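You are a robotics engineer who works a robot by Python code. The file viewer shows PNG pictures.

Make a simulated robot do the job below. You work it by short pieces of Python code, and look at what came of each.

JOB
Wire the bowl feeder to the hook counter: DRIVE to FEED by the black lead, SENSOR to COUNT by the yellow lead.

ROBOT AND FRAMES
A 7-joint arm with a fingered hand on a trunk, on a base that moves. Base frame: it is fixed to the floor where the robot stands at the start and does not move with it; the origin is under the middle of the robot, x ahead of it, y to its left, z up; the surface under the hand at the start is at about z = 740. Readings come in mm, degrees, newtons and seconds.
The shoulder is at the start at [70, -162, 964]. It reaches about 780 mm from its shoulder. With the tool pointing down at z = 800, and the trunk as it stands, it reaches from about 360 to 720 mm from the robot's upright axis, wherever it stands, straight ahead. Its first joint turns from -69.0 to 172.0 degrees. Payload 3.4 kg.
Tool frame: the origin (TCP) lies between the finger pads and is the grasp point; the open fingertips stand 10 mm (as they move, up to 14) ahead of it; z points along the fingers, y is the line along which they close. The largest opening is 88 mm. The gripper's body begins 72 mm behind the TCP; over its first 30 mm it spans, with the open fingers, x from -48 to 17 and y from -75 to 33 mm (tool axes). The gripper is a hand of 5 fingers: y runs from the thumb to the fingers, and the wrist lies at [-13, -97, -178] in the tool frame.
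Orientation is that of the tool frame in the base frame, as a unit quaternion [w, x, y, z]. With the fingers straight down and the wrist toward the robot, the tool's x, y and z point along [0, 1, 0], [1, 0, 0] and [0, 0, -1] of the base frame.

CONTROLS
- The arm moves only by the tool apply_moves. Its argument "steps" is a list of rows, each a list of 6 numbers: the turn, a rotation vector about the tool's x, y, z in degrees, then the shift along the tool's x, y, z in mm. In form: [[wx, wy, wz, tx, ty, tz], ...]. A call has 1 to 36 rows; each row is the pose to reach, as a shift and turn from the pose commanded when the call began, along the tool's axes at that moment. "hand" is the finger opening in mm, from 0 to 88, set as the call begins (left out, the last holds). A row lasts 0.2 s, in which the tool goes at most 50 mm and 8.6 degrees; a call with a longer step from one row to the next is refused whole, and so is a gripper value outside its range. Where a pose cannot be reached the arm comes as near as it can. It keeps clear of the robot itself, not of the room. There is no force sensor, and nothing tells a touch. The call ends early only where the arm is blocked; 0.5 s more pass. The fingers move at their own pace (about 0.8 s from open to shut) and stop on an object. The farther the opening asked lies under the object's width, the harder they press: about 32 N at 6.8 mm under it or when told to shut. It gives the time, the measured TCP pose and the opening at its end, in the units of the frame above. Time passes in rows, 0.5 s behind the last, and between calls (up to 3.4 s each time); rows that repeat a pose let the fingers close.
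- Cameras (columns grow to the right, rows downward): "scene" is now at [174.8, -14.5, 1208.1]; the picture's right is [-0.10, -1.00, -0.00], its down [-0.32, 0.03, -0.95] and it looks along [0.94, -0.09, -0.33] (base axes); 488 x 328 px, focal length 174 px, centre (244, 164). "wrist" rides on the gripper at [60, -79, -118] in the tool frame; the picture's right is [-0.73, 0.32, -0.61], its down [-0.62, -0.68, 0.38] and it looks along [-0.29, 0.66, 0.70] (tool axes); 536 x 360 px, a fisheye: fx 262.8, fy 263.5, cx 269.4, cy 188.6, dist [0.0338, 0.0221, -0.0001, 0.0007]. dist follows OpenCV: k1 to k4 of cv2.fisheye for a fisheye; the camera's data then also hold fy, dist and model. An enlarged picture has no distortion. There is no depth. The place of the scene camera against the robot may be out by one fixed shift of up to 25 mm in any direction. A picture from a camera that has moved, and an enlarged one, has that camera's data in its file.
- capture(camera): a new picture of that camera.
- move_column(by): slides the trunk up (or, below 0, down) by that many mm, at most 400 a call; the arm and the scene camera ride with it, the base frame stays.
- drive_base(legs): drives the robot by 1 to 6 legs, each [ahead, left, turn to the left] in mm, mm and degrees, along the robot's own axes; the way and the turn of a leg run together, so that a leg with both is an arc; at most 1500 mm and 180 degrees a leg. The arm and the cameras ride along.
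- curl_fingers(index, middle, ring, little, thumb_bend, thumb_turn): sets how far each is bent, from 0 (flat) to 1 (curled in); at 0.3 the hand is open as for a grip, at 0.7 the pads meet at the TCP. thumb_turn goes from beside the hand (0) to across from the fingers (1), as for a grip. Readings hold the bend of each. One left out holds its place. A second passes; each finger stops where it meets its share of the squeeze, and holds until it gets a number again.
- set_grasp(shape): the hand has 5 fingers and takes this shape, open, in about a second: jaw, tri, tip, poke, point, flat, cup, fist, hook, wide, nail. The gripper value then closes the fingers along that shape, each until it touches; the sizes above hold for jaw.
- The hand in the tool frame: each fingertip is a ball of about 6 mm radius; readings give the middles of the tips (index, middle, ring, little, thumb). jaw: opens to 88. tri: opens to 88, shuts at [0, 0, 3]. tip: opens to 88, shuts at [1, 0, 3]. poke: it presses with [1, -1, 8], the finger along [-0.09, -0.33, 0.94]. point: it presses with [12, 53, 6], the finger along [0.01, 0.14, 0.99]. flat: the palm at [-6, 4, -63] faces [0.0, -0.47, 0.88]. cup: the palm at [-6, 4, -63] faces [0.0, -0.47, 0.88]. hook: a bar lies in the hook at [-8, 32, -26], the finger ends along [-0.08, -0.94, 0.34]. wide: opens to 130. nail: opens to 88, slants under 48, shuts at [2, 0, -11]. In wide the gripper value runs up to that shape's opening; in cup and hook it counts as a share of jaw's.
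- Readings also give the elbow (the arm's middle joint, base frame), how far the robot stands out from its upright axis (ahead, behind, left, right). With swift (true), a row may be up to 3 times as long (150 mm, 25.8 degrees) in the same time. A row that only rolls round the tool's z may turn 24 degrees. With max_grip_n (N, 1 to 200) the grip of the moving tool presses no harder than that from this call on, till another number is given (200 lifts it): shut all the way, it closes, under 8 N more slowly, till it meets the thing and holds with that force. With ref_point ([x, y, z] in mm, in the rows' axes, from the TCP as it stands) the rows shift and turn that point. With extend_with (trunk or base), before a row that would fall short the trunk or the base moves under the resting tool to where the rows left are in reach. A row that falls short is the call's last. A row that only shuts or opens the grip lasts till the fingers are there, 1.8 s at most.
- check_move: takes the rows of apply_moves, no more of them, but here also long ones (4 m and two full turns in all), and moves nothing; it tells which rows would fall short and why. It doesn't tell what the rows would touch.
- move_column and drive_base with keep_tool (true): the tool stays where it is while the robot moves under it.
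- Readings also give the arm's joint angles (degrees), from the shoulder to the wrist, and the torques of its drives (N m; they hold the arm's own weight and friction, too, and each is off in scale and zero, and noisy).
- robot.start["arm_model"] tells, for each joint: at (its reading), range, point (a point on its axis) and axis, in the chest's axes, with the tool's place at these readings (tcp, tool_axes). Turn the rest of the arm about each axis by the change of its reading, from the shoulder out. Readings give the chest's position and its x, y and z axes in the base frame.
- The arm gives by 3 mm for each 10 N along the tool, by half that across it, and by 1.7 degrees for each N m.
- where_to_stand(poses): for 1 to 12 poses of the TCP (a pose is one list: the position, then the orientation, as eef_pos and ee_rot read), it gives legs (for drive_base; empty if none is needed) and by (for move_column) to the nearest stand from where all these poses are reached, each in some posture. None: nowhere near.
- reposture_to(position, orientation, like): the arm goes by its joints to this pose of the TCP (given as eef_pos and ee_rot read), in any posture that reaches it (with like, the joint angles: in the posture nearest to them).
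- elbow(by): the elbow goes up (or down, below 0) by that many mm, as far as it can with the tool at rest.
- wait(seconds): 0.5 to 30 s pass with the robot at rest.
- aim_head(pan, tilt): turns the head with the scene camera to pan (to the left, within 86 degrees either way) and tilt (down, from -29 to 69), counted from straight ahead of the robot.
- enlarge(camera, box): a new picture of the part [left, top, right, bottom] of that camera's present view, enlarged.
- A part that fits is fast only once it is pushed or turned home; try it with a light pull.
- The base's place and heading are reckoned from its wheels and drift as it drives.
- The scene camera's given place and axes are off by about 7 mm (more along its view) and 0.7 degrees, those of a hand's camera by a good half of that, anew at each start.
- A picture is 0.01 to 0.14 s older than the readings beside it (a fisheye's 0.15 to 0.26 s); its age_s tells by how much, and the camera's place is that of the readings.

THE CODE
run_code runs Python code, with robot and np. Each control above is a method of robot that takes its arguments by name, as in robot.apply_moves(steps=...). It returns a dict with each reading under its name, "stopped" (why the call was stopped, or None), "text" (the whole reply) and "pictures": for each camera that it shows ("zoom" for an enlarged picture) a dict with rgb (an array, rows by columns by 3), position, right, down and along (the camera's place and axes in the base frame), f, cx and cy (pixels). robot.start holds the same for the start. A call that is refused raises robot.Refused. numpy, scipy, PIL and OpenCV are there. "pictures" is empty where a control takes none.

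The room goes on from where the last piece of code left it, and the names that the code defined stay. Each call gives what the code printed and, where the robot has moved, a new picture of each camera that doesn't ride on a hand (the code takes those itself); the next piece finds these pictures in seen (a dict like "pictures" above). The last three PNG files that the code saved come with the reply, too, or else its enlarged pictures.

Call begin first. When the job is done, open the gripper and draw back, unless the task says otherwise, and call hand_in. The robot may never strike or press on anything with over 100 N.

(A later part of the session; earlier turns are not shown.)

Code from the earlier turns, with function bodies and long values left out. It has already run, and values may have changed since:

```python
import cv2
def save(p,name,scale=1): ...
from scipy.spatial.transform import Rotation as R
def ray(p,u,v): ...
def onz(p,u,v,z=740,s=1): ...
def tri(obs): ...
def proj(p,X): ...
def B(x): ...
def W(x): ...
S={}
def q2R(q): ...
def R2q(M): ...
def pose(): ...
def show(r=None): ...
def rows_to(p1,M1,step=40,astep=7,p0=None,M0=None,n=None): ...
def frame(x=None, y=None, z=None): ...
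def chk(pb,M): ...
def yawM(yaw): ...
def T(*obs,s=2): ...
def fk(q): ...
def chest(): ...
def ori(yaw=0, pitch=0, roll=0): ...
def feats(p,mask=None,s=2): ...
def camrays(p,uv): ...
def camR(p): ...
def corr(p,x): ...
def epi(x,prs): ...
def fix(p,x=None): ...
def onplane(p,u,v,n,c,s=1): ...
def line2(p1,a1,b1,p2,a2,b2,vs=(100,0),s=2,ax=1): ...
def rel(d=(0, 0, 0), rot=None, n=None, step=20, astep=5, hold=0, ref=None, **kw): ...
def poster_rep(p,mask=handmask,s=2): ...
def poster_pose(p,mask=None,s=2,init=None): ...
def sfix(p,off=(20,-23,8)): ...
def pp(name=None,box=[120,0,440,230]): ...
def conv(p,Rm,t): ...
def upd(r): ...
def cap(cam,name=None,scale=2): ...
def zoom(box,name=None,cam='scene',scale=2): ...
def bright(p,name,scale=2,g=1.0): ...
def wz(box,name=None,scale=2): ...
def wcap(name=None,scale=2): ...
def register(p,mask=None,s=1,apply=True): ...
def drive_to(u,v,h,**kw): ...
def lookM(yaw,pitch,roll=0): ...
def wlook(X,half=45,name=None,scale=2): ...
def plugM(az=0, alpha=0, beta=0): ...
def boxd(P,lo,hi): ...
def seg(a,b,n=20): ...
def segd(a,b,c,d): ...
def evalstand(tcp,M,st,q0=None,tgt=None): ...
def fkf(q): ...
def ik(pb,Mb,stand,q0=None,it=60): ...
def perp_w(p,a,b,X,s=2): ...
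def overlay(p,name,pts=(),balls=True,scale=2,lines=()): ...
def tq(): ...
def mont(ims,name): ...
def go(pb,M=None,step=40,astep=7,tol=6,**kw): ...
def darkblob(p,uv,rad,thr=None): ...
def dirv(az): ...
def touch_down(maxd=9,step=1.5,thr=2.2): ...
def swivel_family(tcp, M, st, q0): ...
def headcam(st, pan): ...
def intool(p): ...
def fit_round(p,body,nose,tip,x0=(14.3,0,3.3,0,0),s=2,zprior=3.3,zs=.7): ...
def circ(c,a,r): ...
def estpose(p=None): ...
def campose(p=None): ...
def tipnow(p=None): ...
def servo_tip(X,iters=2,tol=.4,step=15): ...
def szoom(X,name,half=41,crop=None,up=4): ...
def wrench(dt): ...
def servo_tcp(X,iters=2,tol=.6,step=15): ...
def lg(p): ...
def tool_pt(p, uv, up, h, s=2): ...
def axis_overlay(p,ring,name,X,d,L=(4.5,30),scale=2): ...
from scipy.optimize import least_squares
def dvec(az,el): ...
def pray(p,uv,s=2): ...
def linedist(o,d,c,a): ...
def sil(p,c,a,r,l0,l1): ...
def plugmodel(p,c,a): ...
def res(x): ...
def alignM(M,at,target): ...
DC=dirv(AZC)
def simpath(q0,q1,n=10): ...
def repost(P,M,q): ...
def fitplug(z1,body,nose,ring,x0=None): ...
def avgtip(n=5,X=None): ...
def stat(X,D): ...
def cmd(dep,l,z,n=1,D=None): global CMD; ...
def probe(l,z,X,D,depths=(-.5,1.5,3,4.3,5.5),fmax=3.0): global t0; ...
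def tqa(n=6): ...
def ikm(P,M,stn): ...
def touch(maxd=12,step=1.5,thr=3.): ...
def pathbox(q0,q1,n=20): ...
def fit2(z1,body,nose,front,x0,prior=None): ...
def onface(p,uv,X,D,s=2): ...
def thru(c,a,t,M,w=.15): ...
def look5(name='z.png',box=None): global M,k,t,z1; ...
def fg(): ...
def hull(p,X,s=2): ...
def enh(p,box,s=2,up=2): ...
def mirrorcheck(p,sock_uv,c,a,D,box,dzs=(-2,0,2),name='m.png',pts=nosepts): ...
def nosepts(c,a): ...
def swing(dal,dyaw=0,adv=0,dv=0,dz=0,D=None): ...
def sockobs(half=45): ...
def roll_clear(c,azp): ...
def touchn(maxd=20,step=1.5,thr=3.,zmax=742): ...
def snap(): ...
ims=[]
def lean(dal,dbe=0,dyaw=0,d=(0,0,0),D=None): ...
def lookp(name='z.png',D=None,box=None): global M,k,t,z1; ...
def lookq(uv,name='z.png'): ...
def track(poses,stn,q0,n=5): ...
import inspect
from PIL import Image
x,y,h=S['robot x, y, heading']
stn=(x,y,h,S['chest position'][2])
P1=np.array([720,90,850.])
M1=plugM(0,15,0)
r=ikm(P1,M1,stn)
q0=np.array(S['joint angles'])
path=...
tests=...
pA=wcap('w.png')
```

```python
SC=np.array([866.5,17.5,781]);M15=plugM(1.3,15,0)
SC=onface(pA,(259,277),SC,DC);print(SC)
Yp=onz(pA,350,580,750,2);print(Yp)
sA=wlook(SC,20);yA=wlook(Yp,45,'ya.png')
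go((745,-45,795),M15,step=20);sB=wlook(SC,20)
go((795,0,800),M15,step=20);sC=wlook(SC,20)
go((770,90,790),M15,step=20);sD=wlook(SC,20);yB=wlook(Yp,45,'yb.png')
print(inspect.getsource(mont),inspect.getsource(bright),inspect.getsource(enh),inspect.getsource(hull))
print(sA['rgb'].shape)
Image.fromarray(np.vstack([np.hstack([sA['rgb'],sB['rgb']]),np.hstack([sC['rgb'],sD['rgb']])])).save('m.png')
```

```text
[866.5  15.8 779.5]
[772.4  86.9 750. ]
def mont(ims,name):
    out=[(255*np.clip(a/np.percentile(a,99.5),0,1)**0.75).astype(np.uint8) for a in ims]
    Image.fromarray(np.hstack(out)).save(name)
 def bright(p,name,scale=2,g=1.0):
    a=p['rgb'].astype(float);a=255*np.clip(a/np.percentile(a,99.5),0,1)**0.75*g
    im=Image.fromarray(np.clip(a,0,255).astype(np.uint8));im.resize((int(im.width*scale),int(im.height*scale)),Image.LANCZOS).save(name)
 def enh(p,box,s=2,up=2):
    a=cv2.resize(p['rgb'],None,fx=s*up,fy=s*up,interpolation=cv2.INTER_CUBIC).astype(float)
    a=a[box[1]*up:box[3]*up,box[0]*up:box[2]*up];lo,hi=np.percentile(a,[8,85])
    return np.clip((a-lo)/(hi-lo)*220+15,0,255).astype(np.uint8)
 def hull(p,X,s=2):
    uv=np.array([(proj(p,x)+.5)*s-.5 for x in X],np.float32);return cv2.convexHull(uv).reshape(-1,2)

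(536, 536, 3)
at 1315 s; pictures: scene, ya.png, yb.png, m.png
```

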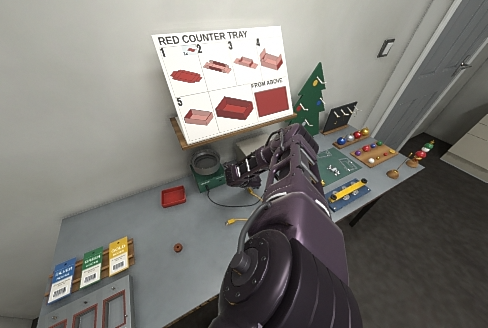

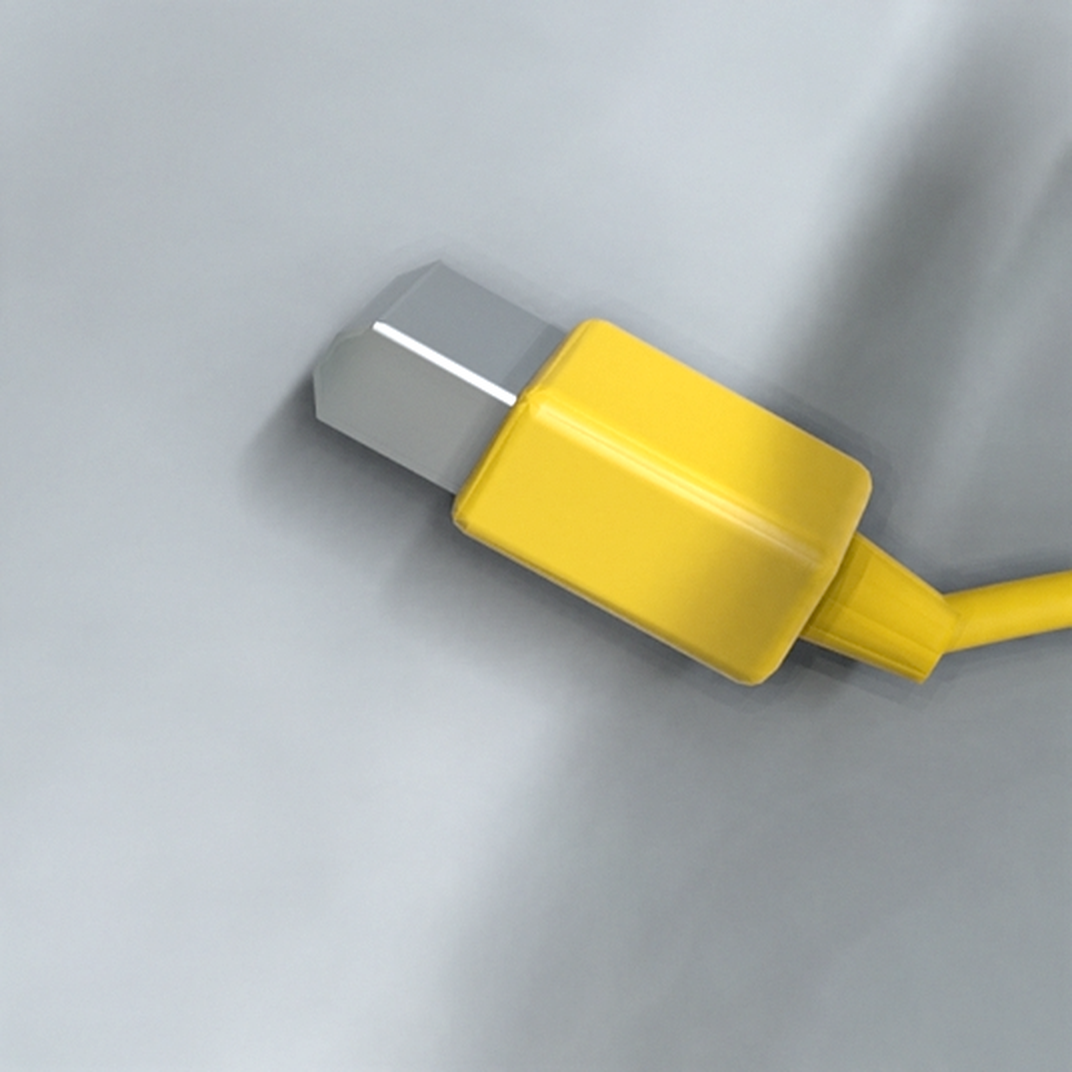

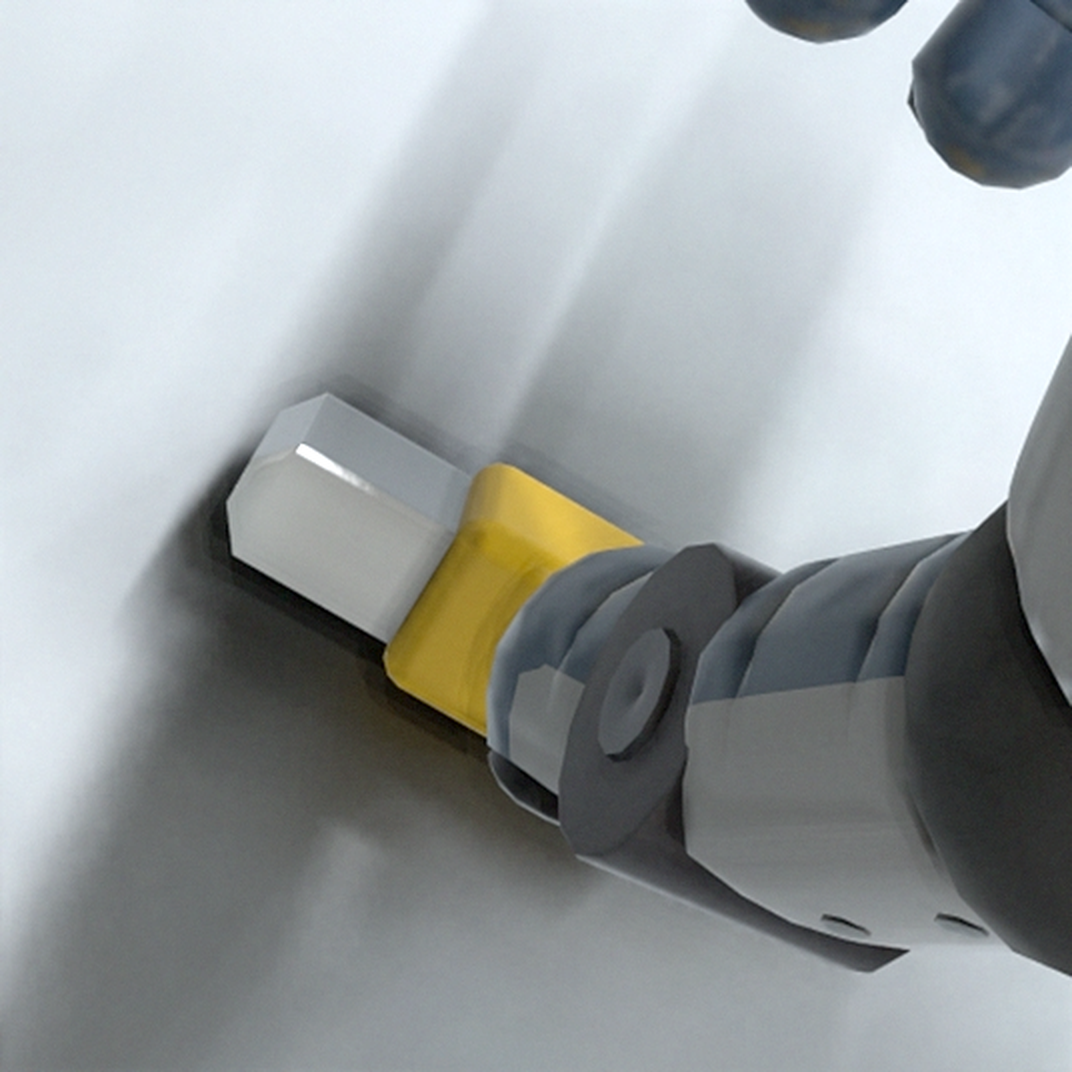

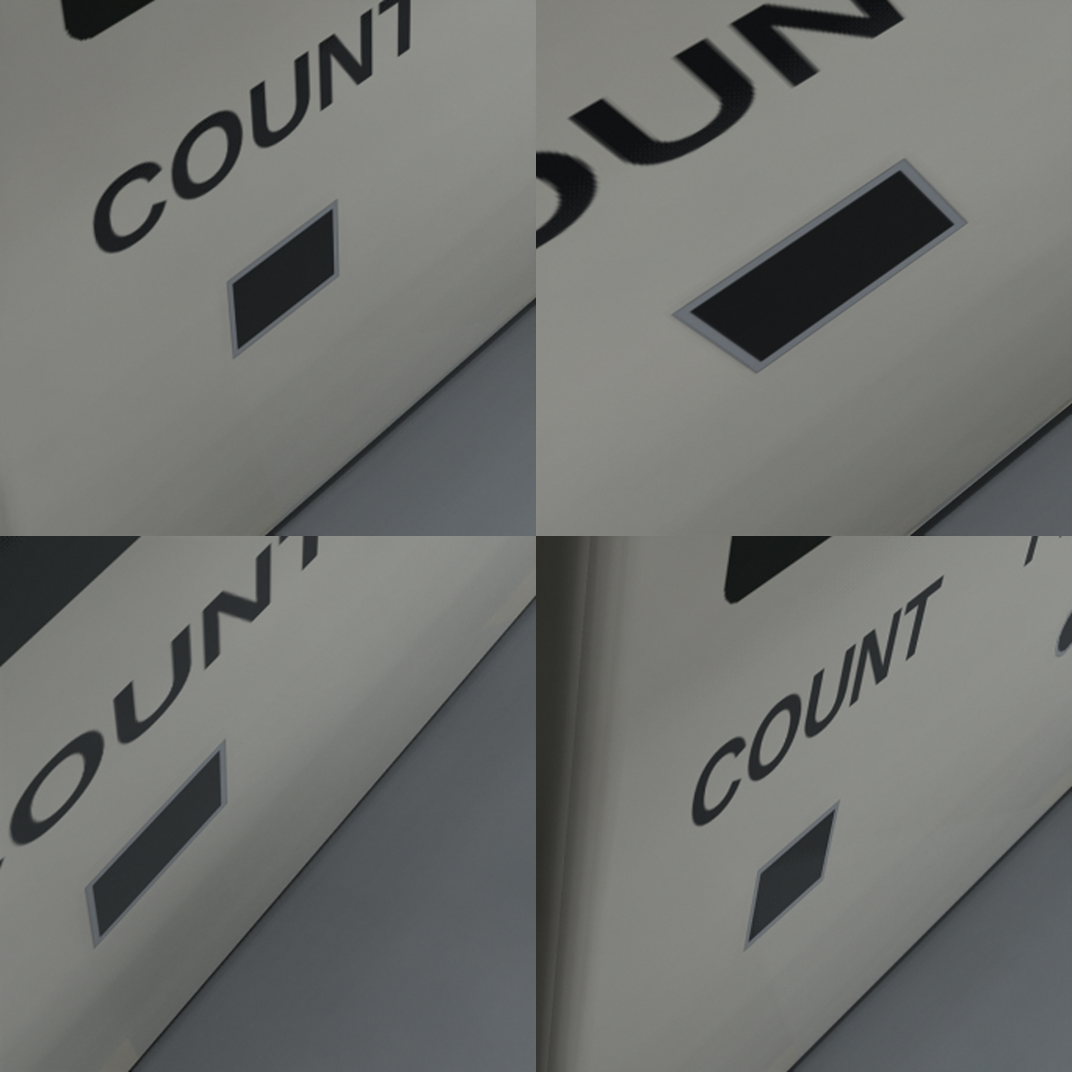

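```python
def sockfit(obs,X0,az0):
    # obs: list of (pic,[TL,TR,BR,BL]) of the dark opening, pixel coords at scale 1
    def res(x):
        L=np.array([-np.sin(np.radians(x[3])),np.cos(np.radians(x[3])),0]);Z=np.array([0,0,1.]);r=[]
        for p,cs in obs:
            for (a,b),uv in zip([(1,1),(-1,1),(-1,-1),(1,-1)],cs):
                X=x[:3]+a*x[4]/2*L+b*x[5]/2*Z;r+=list((proj(p,X)-uv)*np.linalg.norm(X-p['position'])/p['f'])
        return np.r_[r,(x[3]-az0)*.5]
    f=least_squares(res,np.r_[X0,az0,12.8,8.8]);print(f.x.round(2),'res per view',np.round(f.fun[:-1].reshape(len(obs),4,2).mean(1),2).tolist());return f.x
def darkquad(p,uv=None):
    g=cv2.GaussianBlur(p['rgb'].astype(np.float32).mean(2),(0,0),.8)
    u,v=int(uv[0]),int(uv[1]);d=np.median(g[v-3:v+4,u-3:u+4]);return g,d
obsC=[(sA,[(233,285),(333,208),(335,273),(237,349)]),(sB,[(154,312),(365,170),(418,224),(225,361)]),(sC,[(92,351),(220,214),(222,267),(98,403)]),(sD,[(225,338),(298,270),(286,340),(213,406)])]
xs=sockfit(obsC,SC,1.3)
def pframe(x): return x[:3],R.from_euler('ZYX',[x[3],-x[4],x[5]],degrees=True).as_matrix()
def fitpts(obs,x0,dims0=(12,8,12),free=False):
    def res(x):
        c,Mp=pframe(x);w,h,l=x[6:9] if free else dims0;r=[]
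        for p,pts in obs:
            for (k_,a,b),uv in pts:
                X=c+Mp@np.array([k_*l,a*w/2,b*h/2]);r+=list(((proj(p,X)+.5)*2-.5-uv)*np.linalg.norm(X-p['position'])/p['f']/2)
        return r
    f=least_squares(res,np.r_[x0,dims0] if free else x0);print(f.x.round(2),np.abs(f.fun).max().round(2));return f.x
obsY=[(yA,[((1,1,1),(374,327)),((1,-1,1),(440,261)),((1,1,-1),(316,417)),((0,1,1),(517,403)),((0,1,-1),(453,493))]),(yB,[((1,1,1),(296,450)),((1,-1,1),(327,393)),((1,1,-1),(232,556)),((0,1,1),(456,532)),((0,1,-1),(387,642))])]
xy=fitpts(obsY,np.r_[Yp+[10,0,0],-10,0,45],free=True)
```

```text
[870.   16.3 773.    1.1  13.7   9.4] res per view [[-4.31, 3.19], [-0.19, 1.33], [7.03, -1.9], [-2.17, -3.35]]
[779.4  82.6 728.2  -0.3  -0.5  47.2  12.8   8.7  12.3] 3.93
at 1315 s; pictures: none, as the robot has not moved
```

```python
def wl(X,half=45,name=None):
    upd(robot.wait(seconds=0.6));return wlook(X,half,name)
sD=wl(SC,20);yB=wlook(Yp,45,'yb.png')
go((795,0,800),M15,step=20);sC=wl(SC,20)
go((745,-45,795),M15,step=20);sB=wl(SC,20)
go((750,55,775),M15,step=20);sE=wl(SC,20);yC=wlook(Yp,45,'yc.png')
Image.fromarray(np.vstack([np.hstack([sE['rgb'],sB['rgb']]),np.hstack([sC['rgb'],sD['rgb']])])).save('m.png')
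def quad(p,X):
    g=cv2.GaussianBlur(p['rgb'].astype(np.float32).mean(2),(0,0),.8)
    u,v=proj(p,X);best=None
    lo=np.percentile(g[max(0,int(v)-60):int(v)+60,max(0,int(u)-60):int(u)+60],5);hi=np.median(g)
    m=(g<lo+.25*(hi-lo)).astype(np.uint8);n,lab,st,ce=cv2.connectedComponentsWithStats(m)
    for i in range(1,n):
        if st[i,4]<400: continue
        cn=max(cv2.findContours((lab==i).astype(np.uint8),cv2.RETR_EXTERNAL,cv2.CHAIN_APPROX_NONE)[0],key=len)
        sol=st[i,4]/cv2.contourArea(cv2.convexHull(cn));d=np.hypot(ce[i,0]-u,ce[i,1]-v)
        if sol>.93 and (best is None or d<best[0]): best=(d,ce[i],st[i,4])
    return best[1],best[2]
for p in (sA,sB,sC,sD,sE): print(quad(p,SC))
print(tri([(p,*quad(p,SC)[0]) for p in (sA,sB,sC,sD,sE)]))
```

```text
(array([283.3, 278.8]), np.int32(6485))
(array([257.6, 265.9]), np.int32(19711))
(array([287.3, 290.6]), np.int32(5861))
(array([272.9, 281.5]), np.int32(3814))
(array([298.8, 279.2]), np.int32(8992))
(array([865.4,  17.5, 781.4]), [0.4, 0.9, 1.1, 1.4, 1.0])
at 1322 s; pictures: scene, yb.png, yc.png, m.png
```

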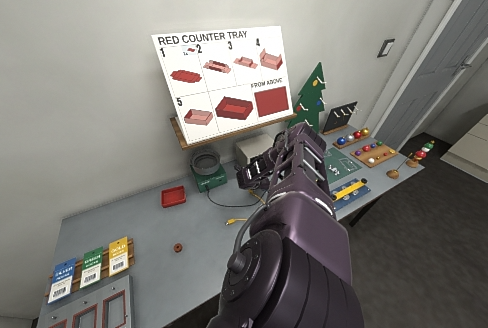

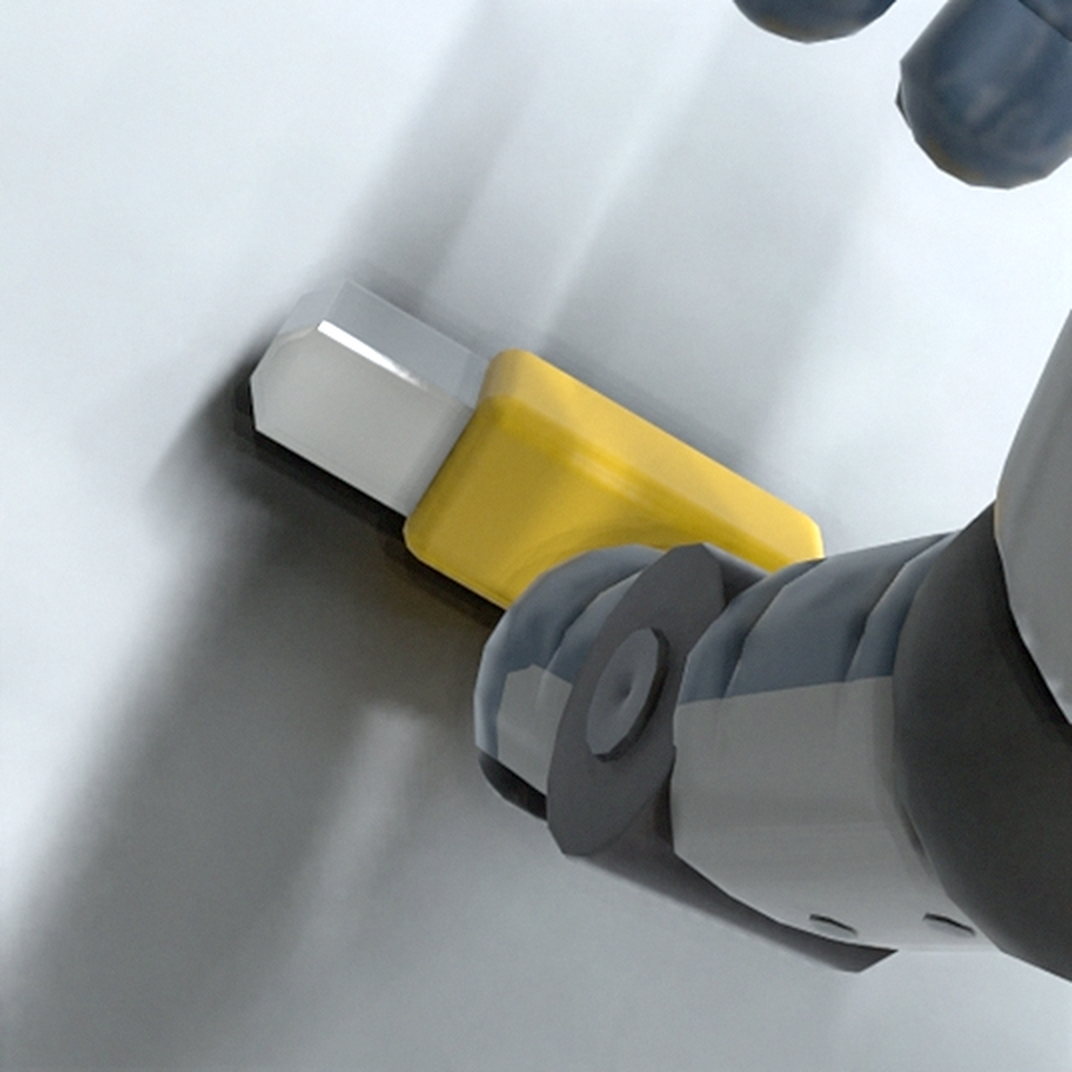

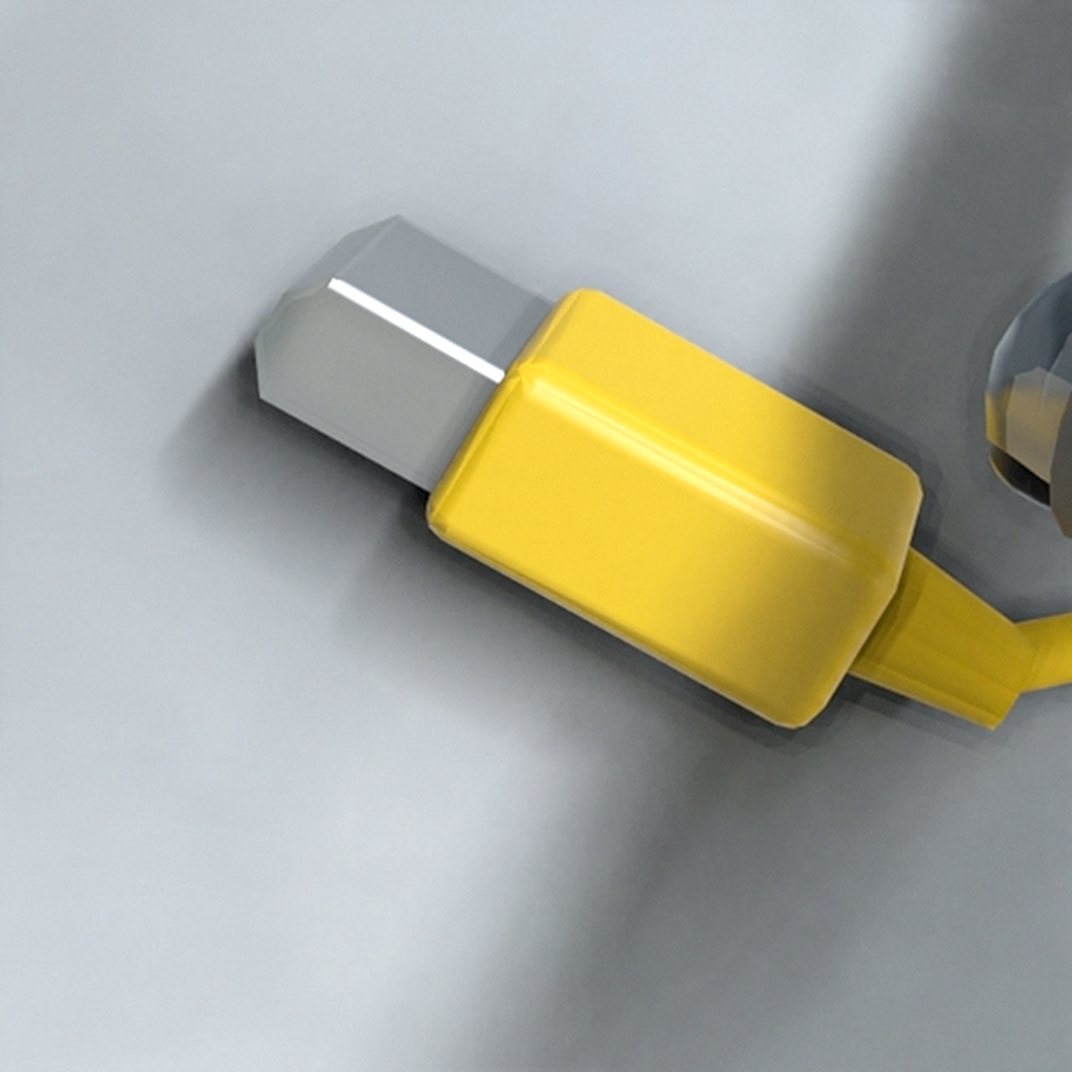

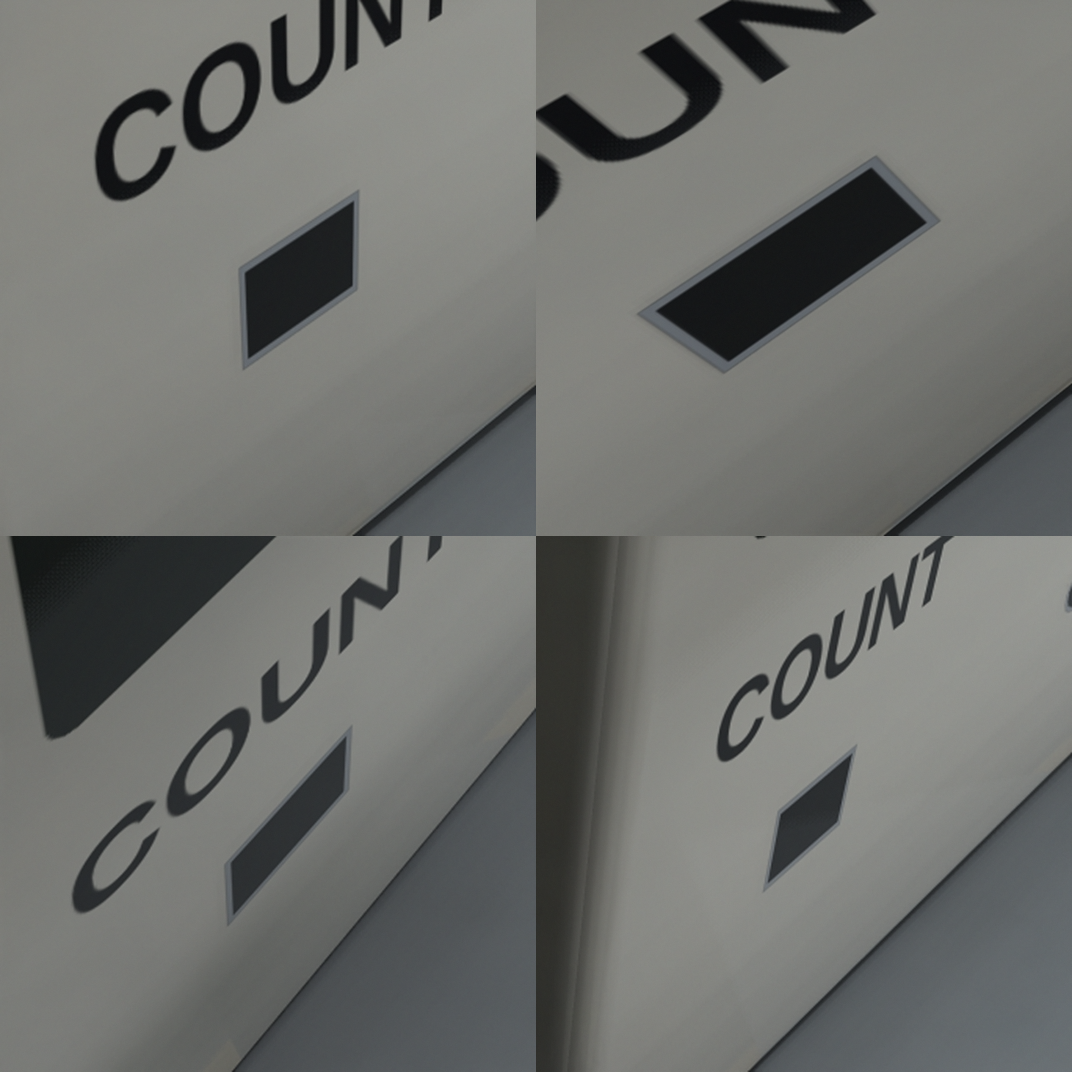

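```python
SC=np.array([865.4,17.5,781.4])
obsC=[(sA,[(233,285),(333,208),(335,273),(237,349)]),(sB,[(120,311),(336,168),(390,222),(193,361)]),(sC,[(231,327),(347,198),(345,254),(232,379)]),(sD,[(244,282),(317,215),(300,285),(232,347)]),(sE,[(245,272),(354,199),(352,285),(249,359)])]
xs=sockfit(obsC,SC,1.3)
obsY=[(yA,[((1,1,1),(374,327)),((1,-1,1),(440,261)),((1,1,-1),(316,417)),((0,1,1),(517,403)),((0,1,-1),(453,493))]),(yB,[((1,1,1),(320,326)),((1,-1,1),(347,279)),((1,1,-1),(255,429)),((0,1,1),(476,408)),((0,1,-1),(407,517))]),(yC,[((1,1,1),(330,284)),((1,-1,1),(398,215)),((1,1,-1),(259,399)),((0,1,1),(503,376)),((0,1,-1),(430,490))])]
xy=fitpts(obsY,np.r_[Yp+[10,0,0],-10,0,45],free=True)
def boxl(c,Mp,x0,x1,w,h):
    P=lambda x,a,b:c+Mp@np.array([x,a*w/2,b*h/2]);cs=[(1,1),(-1,1),(-1,-1),(1,-1),(1,1)]
    return [[P(x0,*k_) for k_ in cs],[P(x1,*k_) for k_ in cs]]+[[P(x0,*k_),P(x1,*k_)] for k_ in cs[:4]]
def ymodel(x,dims=(12,8,12)):
    c,Mp=pframe(x);return boxl(c,Mp,-24,0,16,12)+boxl(c,Mp,0,dims[2],dims[0],dims[1])
overlay(yC,'o.png',balls=False,lines=ymodel(xy,xy[6:]))
```

```text
[865.2  17.4 781.7   1.2  12.9   8.9] res per view [[-0.46, -0.01], [0.71, 1.1], [-0.8, -0.97], [1.65, -0.72], [-1.24, 0.16]]
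[780.9  84.  744.4  -0.2  -0.2  47.8  12.1   8.1  11.4] 1.0
at 1322 s; pictures: o.png
```

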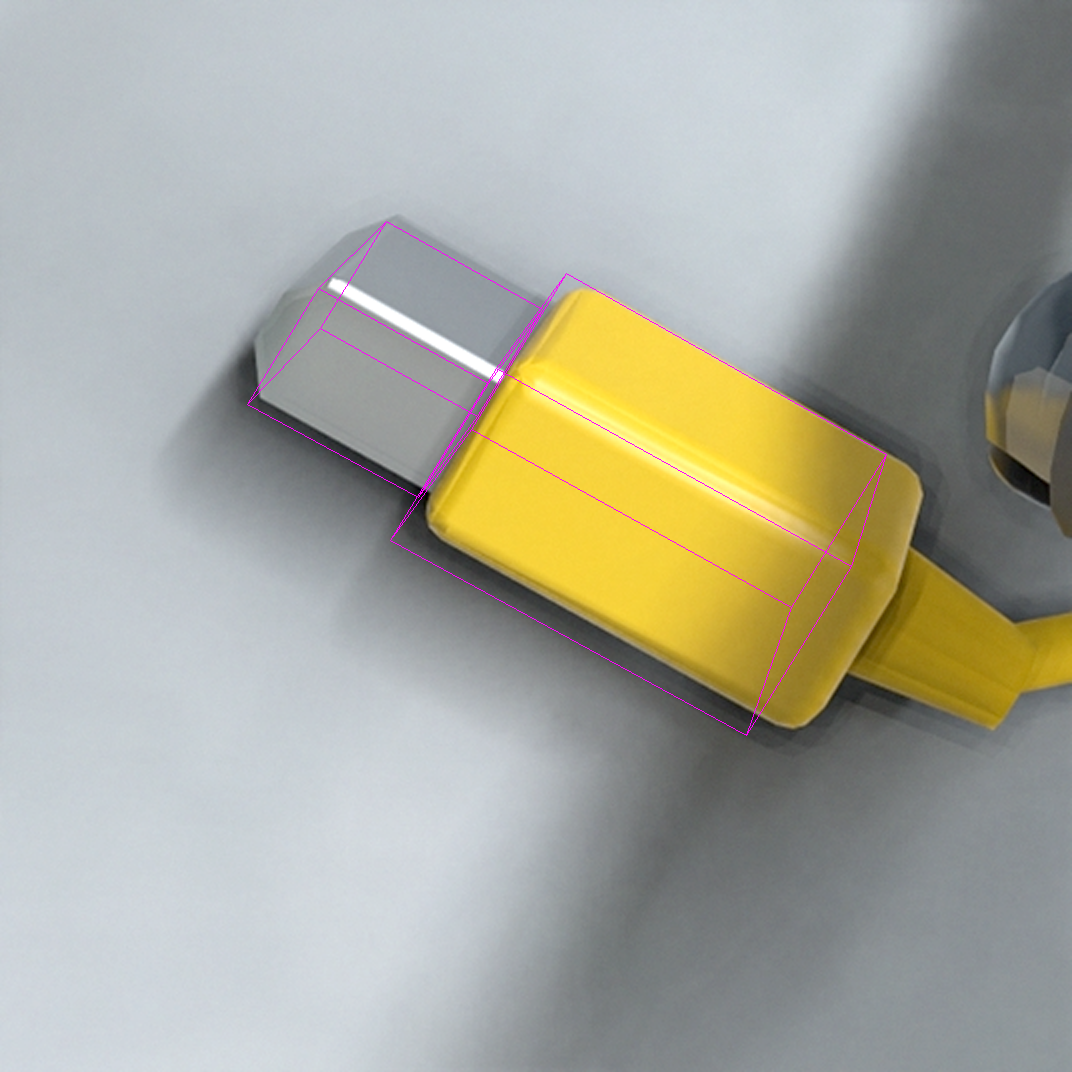

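```python
rel((0,0,15),hand=50,hold=2);fg()
def tipgo(X,i,M,**kw): return go(np.array(X,float)-M@np.array(S['fingertips'][i]),M,**kw)
tipgo((769,78,780),1,M15,step=15)
tipgo((769,79,764.5),1,M15,step=5);t0=tq()
y1=wl(Yp,45,'y1.png')
tipgo((769,88,761),1,M15,step=2.5);print(wrench(tq()-t0).round(1))
tipgo((769,95,759.5),1,M15,step=2.5);print(wrench(tq()-t0).round(1))
y2=wl(Yp,45,'y2.png')
rel((0,0,14),step=4);upd(robot.wait(seconds=1))
y3=wl(Yp,45,'y3.png');fg()
```

```text
[7.4, 30.9, 2.7] [-7.8, 31.2, 2.7] [-1.0, -32.3, 3.4] 50.1 [31.6, 84.9, -85.7, 85.9, 44.8, -60.1, 164.9]
[-0.7  0.1  0.1]
[ 0.3 -0.8 -1. ]
[7.4, 30.9, 2.7] [-7.8, 31.2, 2.7] [-1.0, -32.3, 3.4] 49.9 [39.9, 75.6, -86.8, 82.6, 45.0, -69.5, 164.2]
at 1331 s; pictures: scene, y1.png, y2.png, y3.png
```

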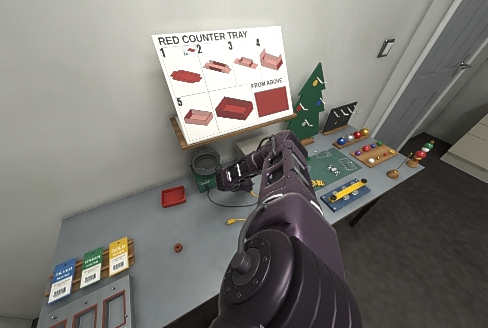

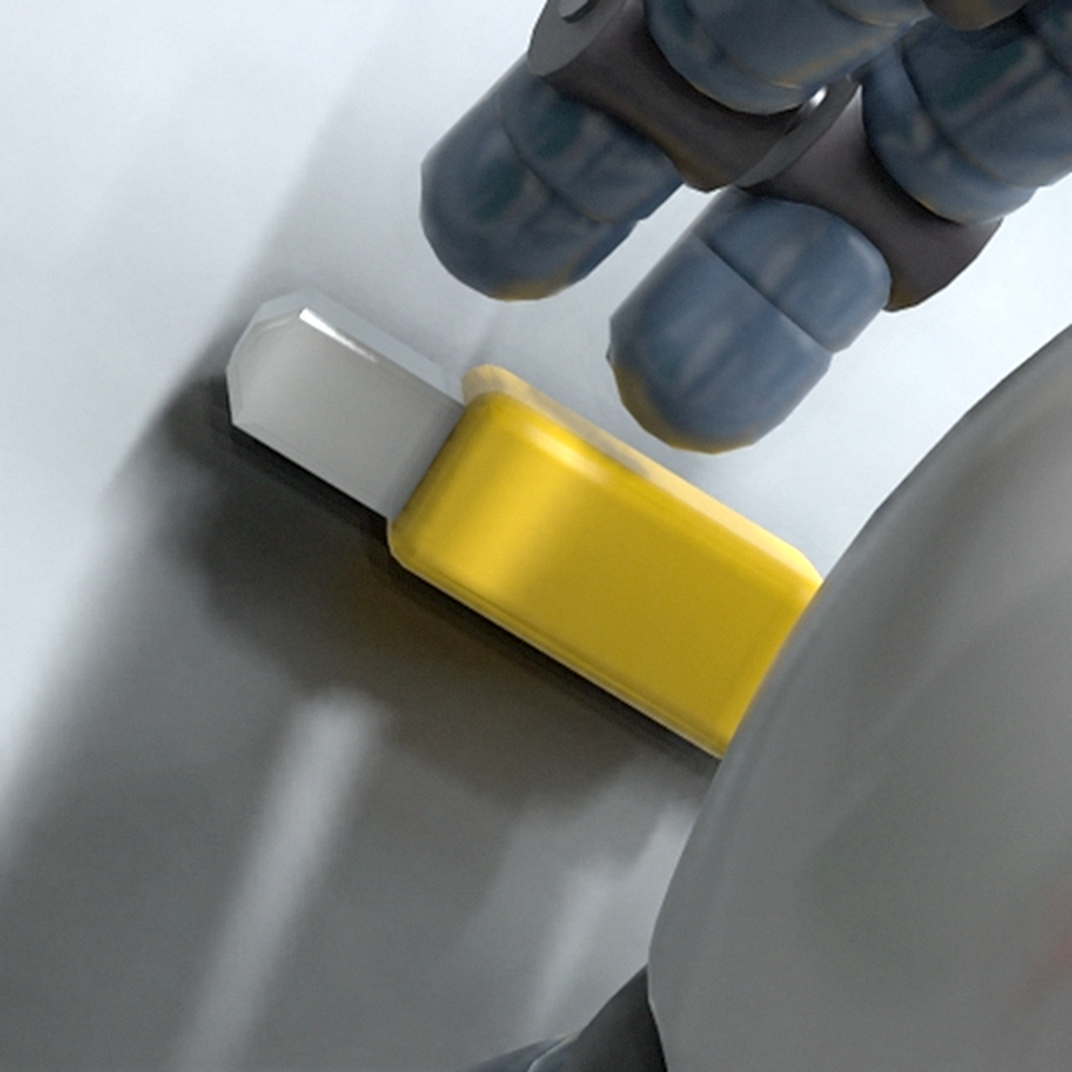

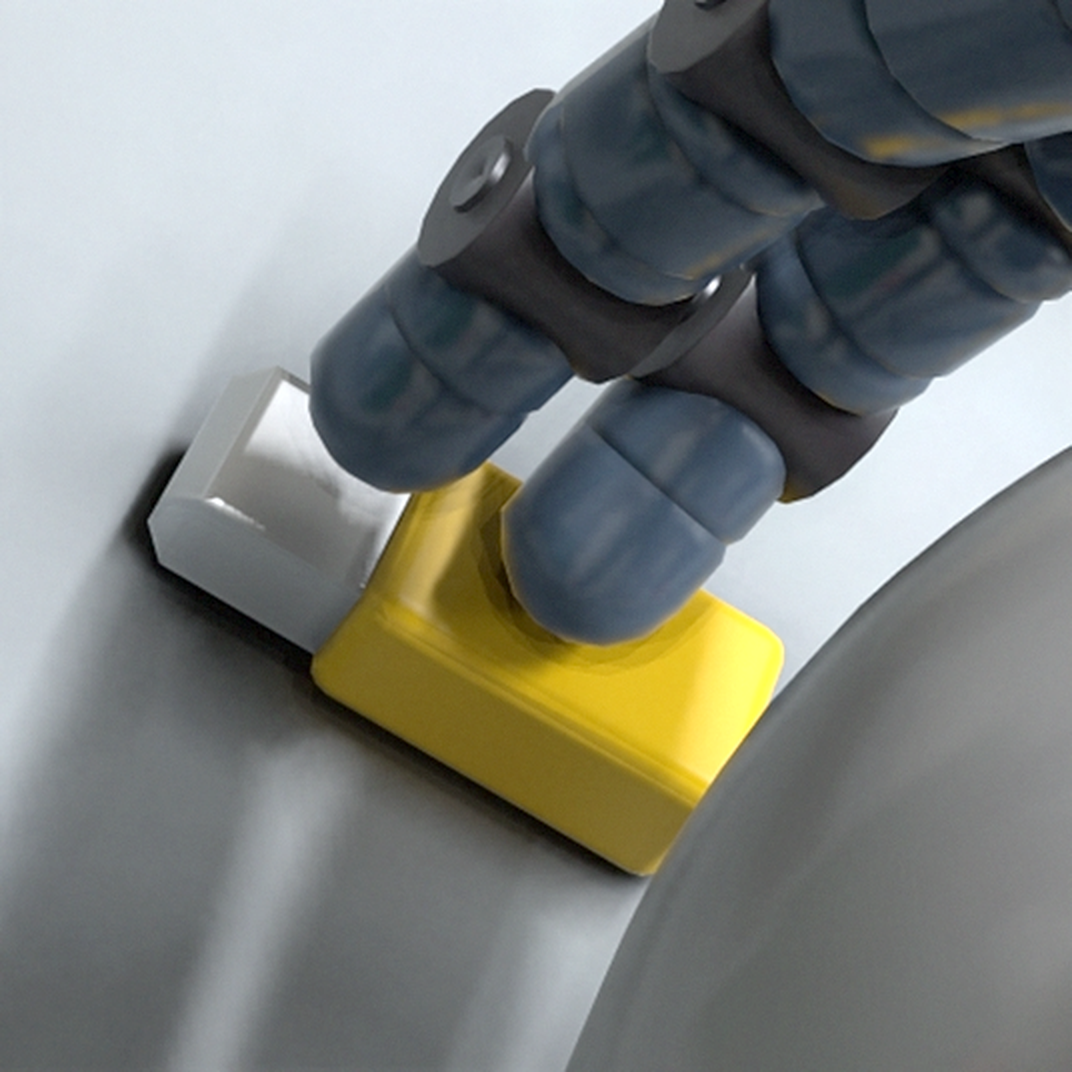

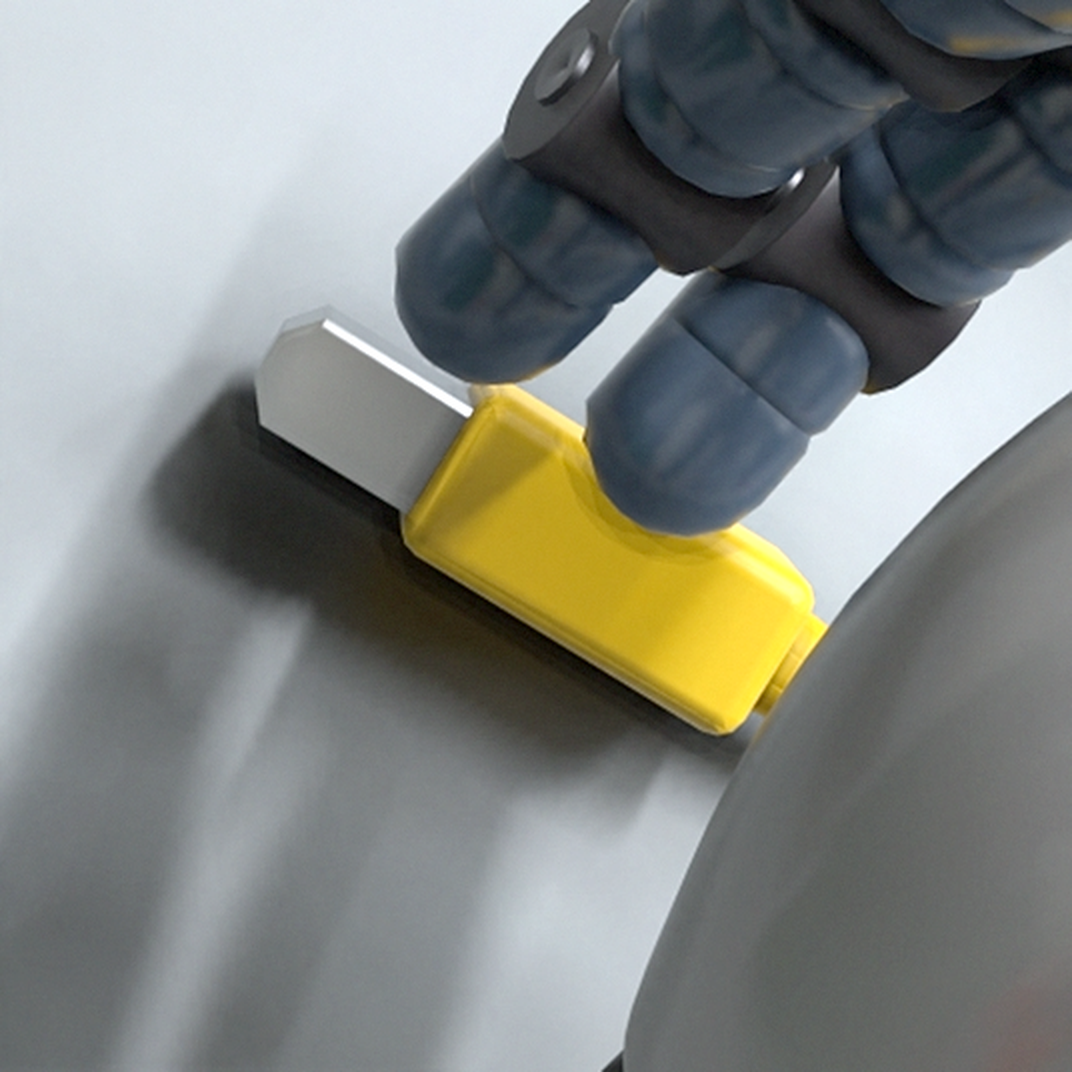

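```python
rel((0,0,35),step=15)
rel((0,0,0),n=1,hold=2,hand=30);fg()
print([k_ for k_ in S.keys()])
def cf(**kw):
    r=upd(robot.curl_fingers(**kw));print(kw,S['fingertips'],[ (k_,S[k_]) for k_ in S if 'bend' in k_ or 'curl' in k_],S['gripper_width']);return r
print([ (k_,S[k_]) for k_ in S if 'bend' in k_ or 'curl' in k_],S['fingertips'])
for m in (0.7,0.8,0.9):
    cf(middle=m);z=wz([200,130,340,290])
    ims=(ims if m>0.7 else [])+[z['rgb']]
mont(ims,'m.png')
```

```text
[6.8, 21.6, 3.3] [-8.3, 21.1, 3.6] [0.5, -21.6, 3.6] 28.8 [42.0, 80.2, -84.7, 89.0, 46.0, -73.7, 162.4]
['stopped', 'time', 'eef_pos', 'ee_rot', 'gripper_width', 'shape', 'bend', 'fingertips', 'joint angles', 'joint torques', 'elbow', 'trunk travel left (down, up)', 'robot x, y, heading', 'stands out', 'chest position', 'chest axes', 'head pan, tilt', "joints allow a turn about the tool's z of", 'out of reach, approached as far as the arm can', 'cut short']
[('bend', [0.56, 0.57, 0.95, 0.96, 0.58, 1.0])] [[6.8, 21.6, 3.3], [-8.3, 21.1, 3.6], [-20.8, -6.5, -45.7], [-30.6, -7.0, -52.0], [0.5, -21.6, 3.6]]
{'middle': 0.7} [[6.8, 21.6, 3.3], [-10.2, 6.1, 3.1], [-20.8, -6.5, -45.7], [-31.3, -7.8, -51.5], [0.5, -21.6, 3.6]] [('bend', [0.56, 0.69, 0.95, 0.96, 0.57, 1.0])] 28.3
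{'middle': 0.8} [[6.8, 21.6, 3.3], [-7.8, -4.7, -5.7], [-20.8, -6.5, -45.7], [-31.3, -7.8, -51.5], [0.5, -21.6, 3.6]] [('bend', [0.56, 0.76, 0.95, 0.96, 0.57, 1.0])] 28.3
{'middle': 0.9} [[6.8, 21.6, 3.3], [-7.7, -13.0, -20.9], [-20.8, -6.5, -45.7], [-31.3, -7.8, -51.5], [0.5, -21.6, 3.6]] [('bend', [0.56, 0.84, 0.95, 0.96, 0.57, 1.0])] 28.6
at 1338 s; pictures: scene, m.png
```

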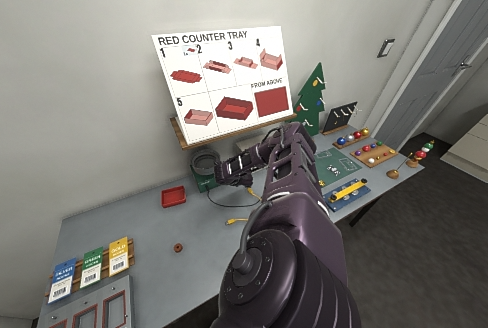

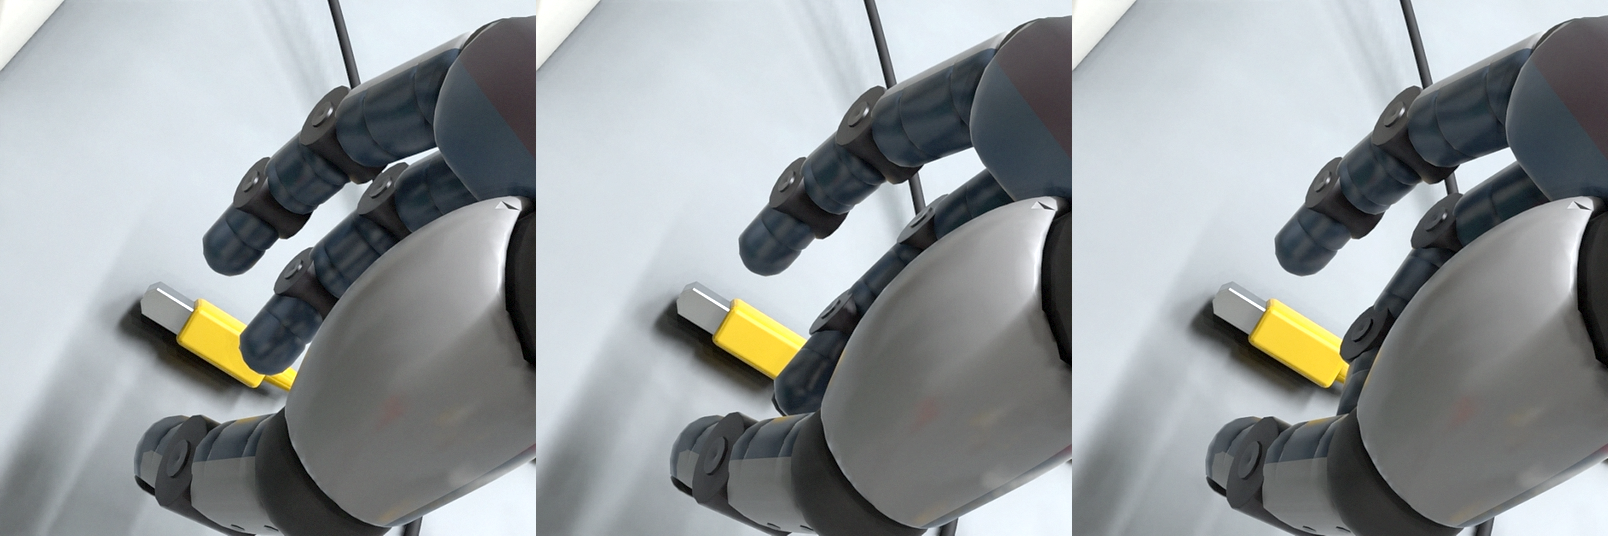

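```python
rel((0,0,0),n=1,hold=3,hand=30);fg()
def ymask(p):
    a=p['rgb'].astype(float);return cv2.GaussianBlur(((a[...,0]+a[...,1])/2-a[...,2])/(a.max(2)+8),(0,0),.6)
def yedge(p,th=.3):
    from skimage import measure
def ycont(p,th=.33):
    m=cv2.resize(ymask(p),None,fx=2,fy=2,interpolation=cv2.INTER_CUBIC)>th
    cn=max(cv2.findContours(m.astype(np.uint8),cv2.RETR_EXTERNAL,cv2.CHAIN_APPROX_NONE)[0],key=len);return cn[:,0,:].astype(float)
SPH=np.array([[np.cos(a)*np.cos(b),np.sin(a)*np.cos(b),np.sin(b)] for a in np.arange(0,6.28,.3) for b in np.arange(-1.5,1.6,.3)])
def projN(p,X):
    X=np.array(X,float)-p['position'];c=X@np.c_[p['right'],p['down'],p['along']];return np.c_[p['cx']+p['f']*c[:,0]/c[:,2],p['cy']+p.get('fy',p['f'])*c[:,1]/c[:,2]]
def bodypts(x,bd):
    c,Mp=pframe(x);l,w,h,r=bd
    C=np.array([[-r if i else -l+r,a*(w/2-r),b*(h/2-r)] for i in(0,1) for a in(1,-1) for b in(1,-1)]);return c+C@Mp.T
ANG=np.radians(np.arange(0,360,1.5));NRM=np.c_[np.cos(ANG),np.sin(ANG)]
def sdist(p,x,bd,U):
    # signed distance (px at scale 2) of pixels U from the body's outline
    C=bodypts(x,bd);uv=(projN(p,C)+.5)*2-.5;rp=[]
    h=np.full(len(NRM),-1e9)
    for X in C:
        E=(projN(p,X+bd[3]*SPH)+.5)*2-.5;h=np.maximum(h,(E@NRM.T).max(0))
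    return (U@NRM.T-h).max(1)
def nosept(x,k_,a,b,nd): 
    c,Mp=pframe(x);return c+Mp@np.array([k_*nd[2],a*nd[0]/2,b*nd[1]/2])
views=[(yA,[((1,1,1),(374,327)),((1,-1,1),(440,261)),((1,1,-1),(316,417))],[0,0,0,-.2,0,48]),
(yC,[((1,1,1),(330,284)),((1,-1,1),(398,215)),((1,1,-1),(259,399))],[0,0,0,-.2,0,48]),
(y1,[((1,1,1),(300,313)),((1,-1,1),(304,290)),((1,1,-1),(233,423))],[0,0,0,-.2,0,48]),
(y2,[((1,1,1),(208,498)),((1,-1,1),(278,368)),((1,1,-1),(160,562))],[0,7,-3.5,-.2,0,0])]
Us=[ycont(v[0])[::6] for v in views]
def resall(y):
    bd=y[:4];nd=[12,y[4],y[5]];r=[]
    for i,(p,pts,_) in enumerate(views):
        x=y[6+6*i:12+6*i];r+=list(sdist(p,x,bd,Us[i])/3)
        for kk,uv in pts: r+=list(((proj(p,nosept(x,*kk,nd))+.5)*2-.5-uv))
        r.append(x[4]*3)
    return np.array(r)
y0=np.r_[25,16,12,1.2,8,11.4,np.concatenate([np.array([780.9,85,747,0,0,0])+v[2] for v in views])]
f=least_squares(resall,y0,loss='cauchy',f_scale=2.);f=least_squares(resall,f.x,loss='cauchy',f_scale=.7)
np.set_printoptions(precision=2,suppress=True);print(f.x[:6]);print(f.x[6:].reshape(-1,6))
def yover(p,x,bd,nd,name=None):
    a=p['rgb'].astype(float);a=(255*np.clip(a/np.percentile(a,99.5),0,1)**0.75).astype(np.uint8);im=cv2.resize(a,None,fx=2,fy=2,interpolation=cv2.INTER_CUBIC)
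    E=np.vstack([(projN(p,X+bd[3]*SPH)+.5)*2-.5 for X in bodypts(x,bd)]).astype(np.float32);cv2.polylines(im,[np.round(cv2.convexHull(E)).astype(np.int32)],True,(255,0,255),1)
    c,Mp=pframe(x)
    for L in boxl(c,Mp,0,nd[2],nd[0],nd[1]): cv2.polylines(im,[np.round((projN(p,L)+.5)*2-.5).astype(np.int32)],False,(255,0,0),1)
    if name: Image.fromarray(im).save(name)
    return im
ims=[yover(v[0],f.x[6+6*i:12+6*i],f.x[:4],[12,*f.x[4:6]])[180:900,130:950] for i,v in enumerate(views)]
Image.fromarray(np.vstack([np.hstack(ims[:2]),np.hstack(ims[2:])])).save('m.png')
```

```text
[6.8, 21.6, 3.3] [-9.0, 20.4, 3.1] [0.5, -21.6, 3.6] 28.4 [42.0, 80.2, -84.7, 89.0, 46.0, -73.7, 162.4]
[24.9  14.33 12.15  1.66  7.67 11.4 ]
[[780.52  87.11 756.96  -0.07  -0.12  55.94]
 [779.96  86.86 756.55  -0.1   -0.06  55.16]
 [778.91  80.03 739.54  -5.47  -9.14  46.52]
 [779.88  92.19 745.67  -3.28  -5.57   2.68]]
at 1339 s; pictures: scene, m.png
```

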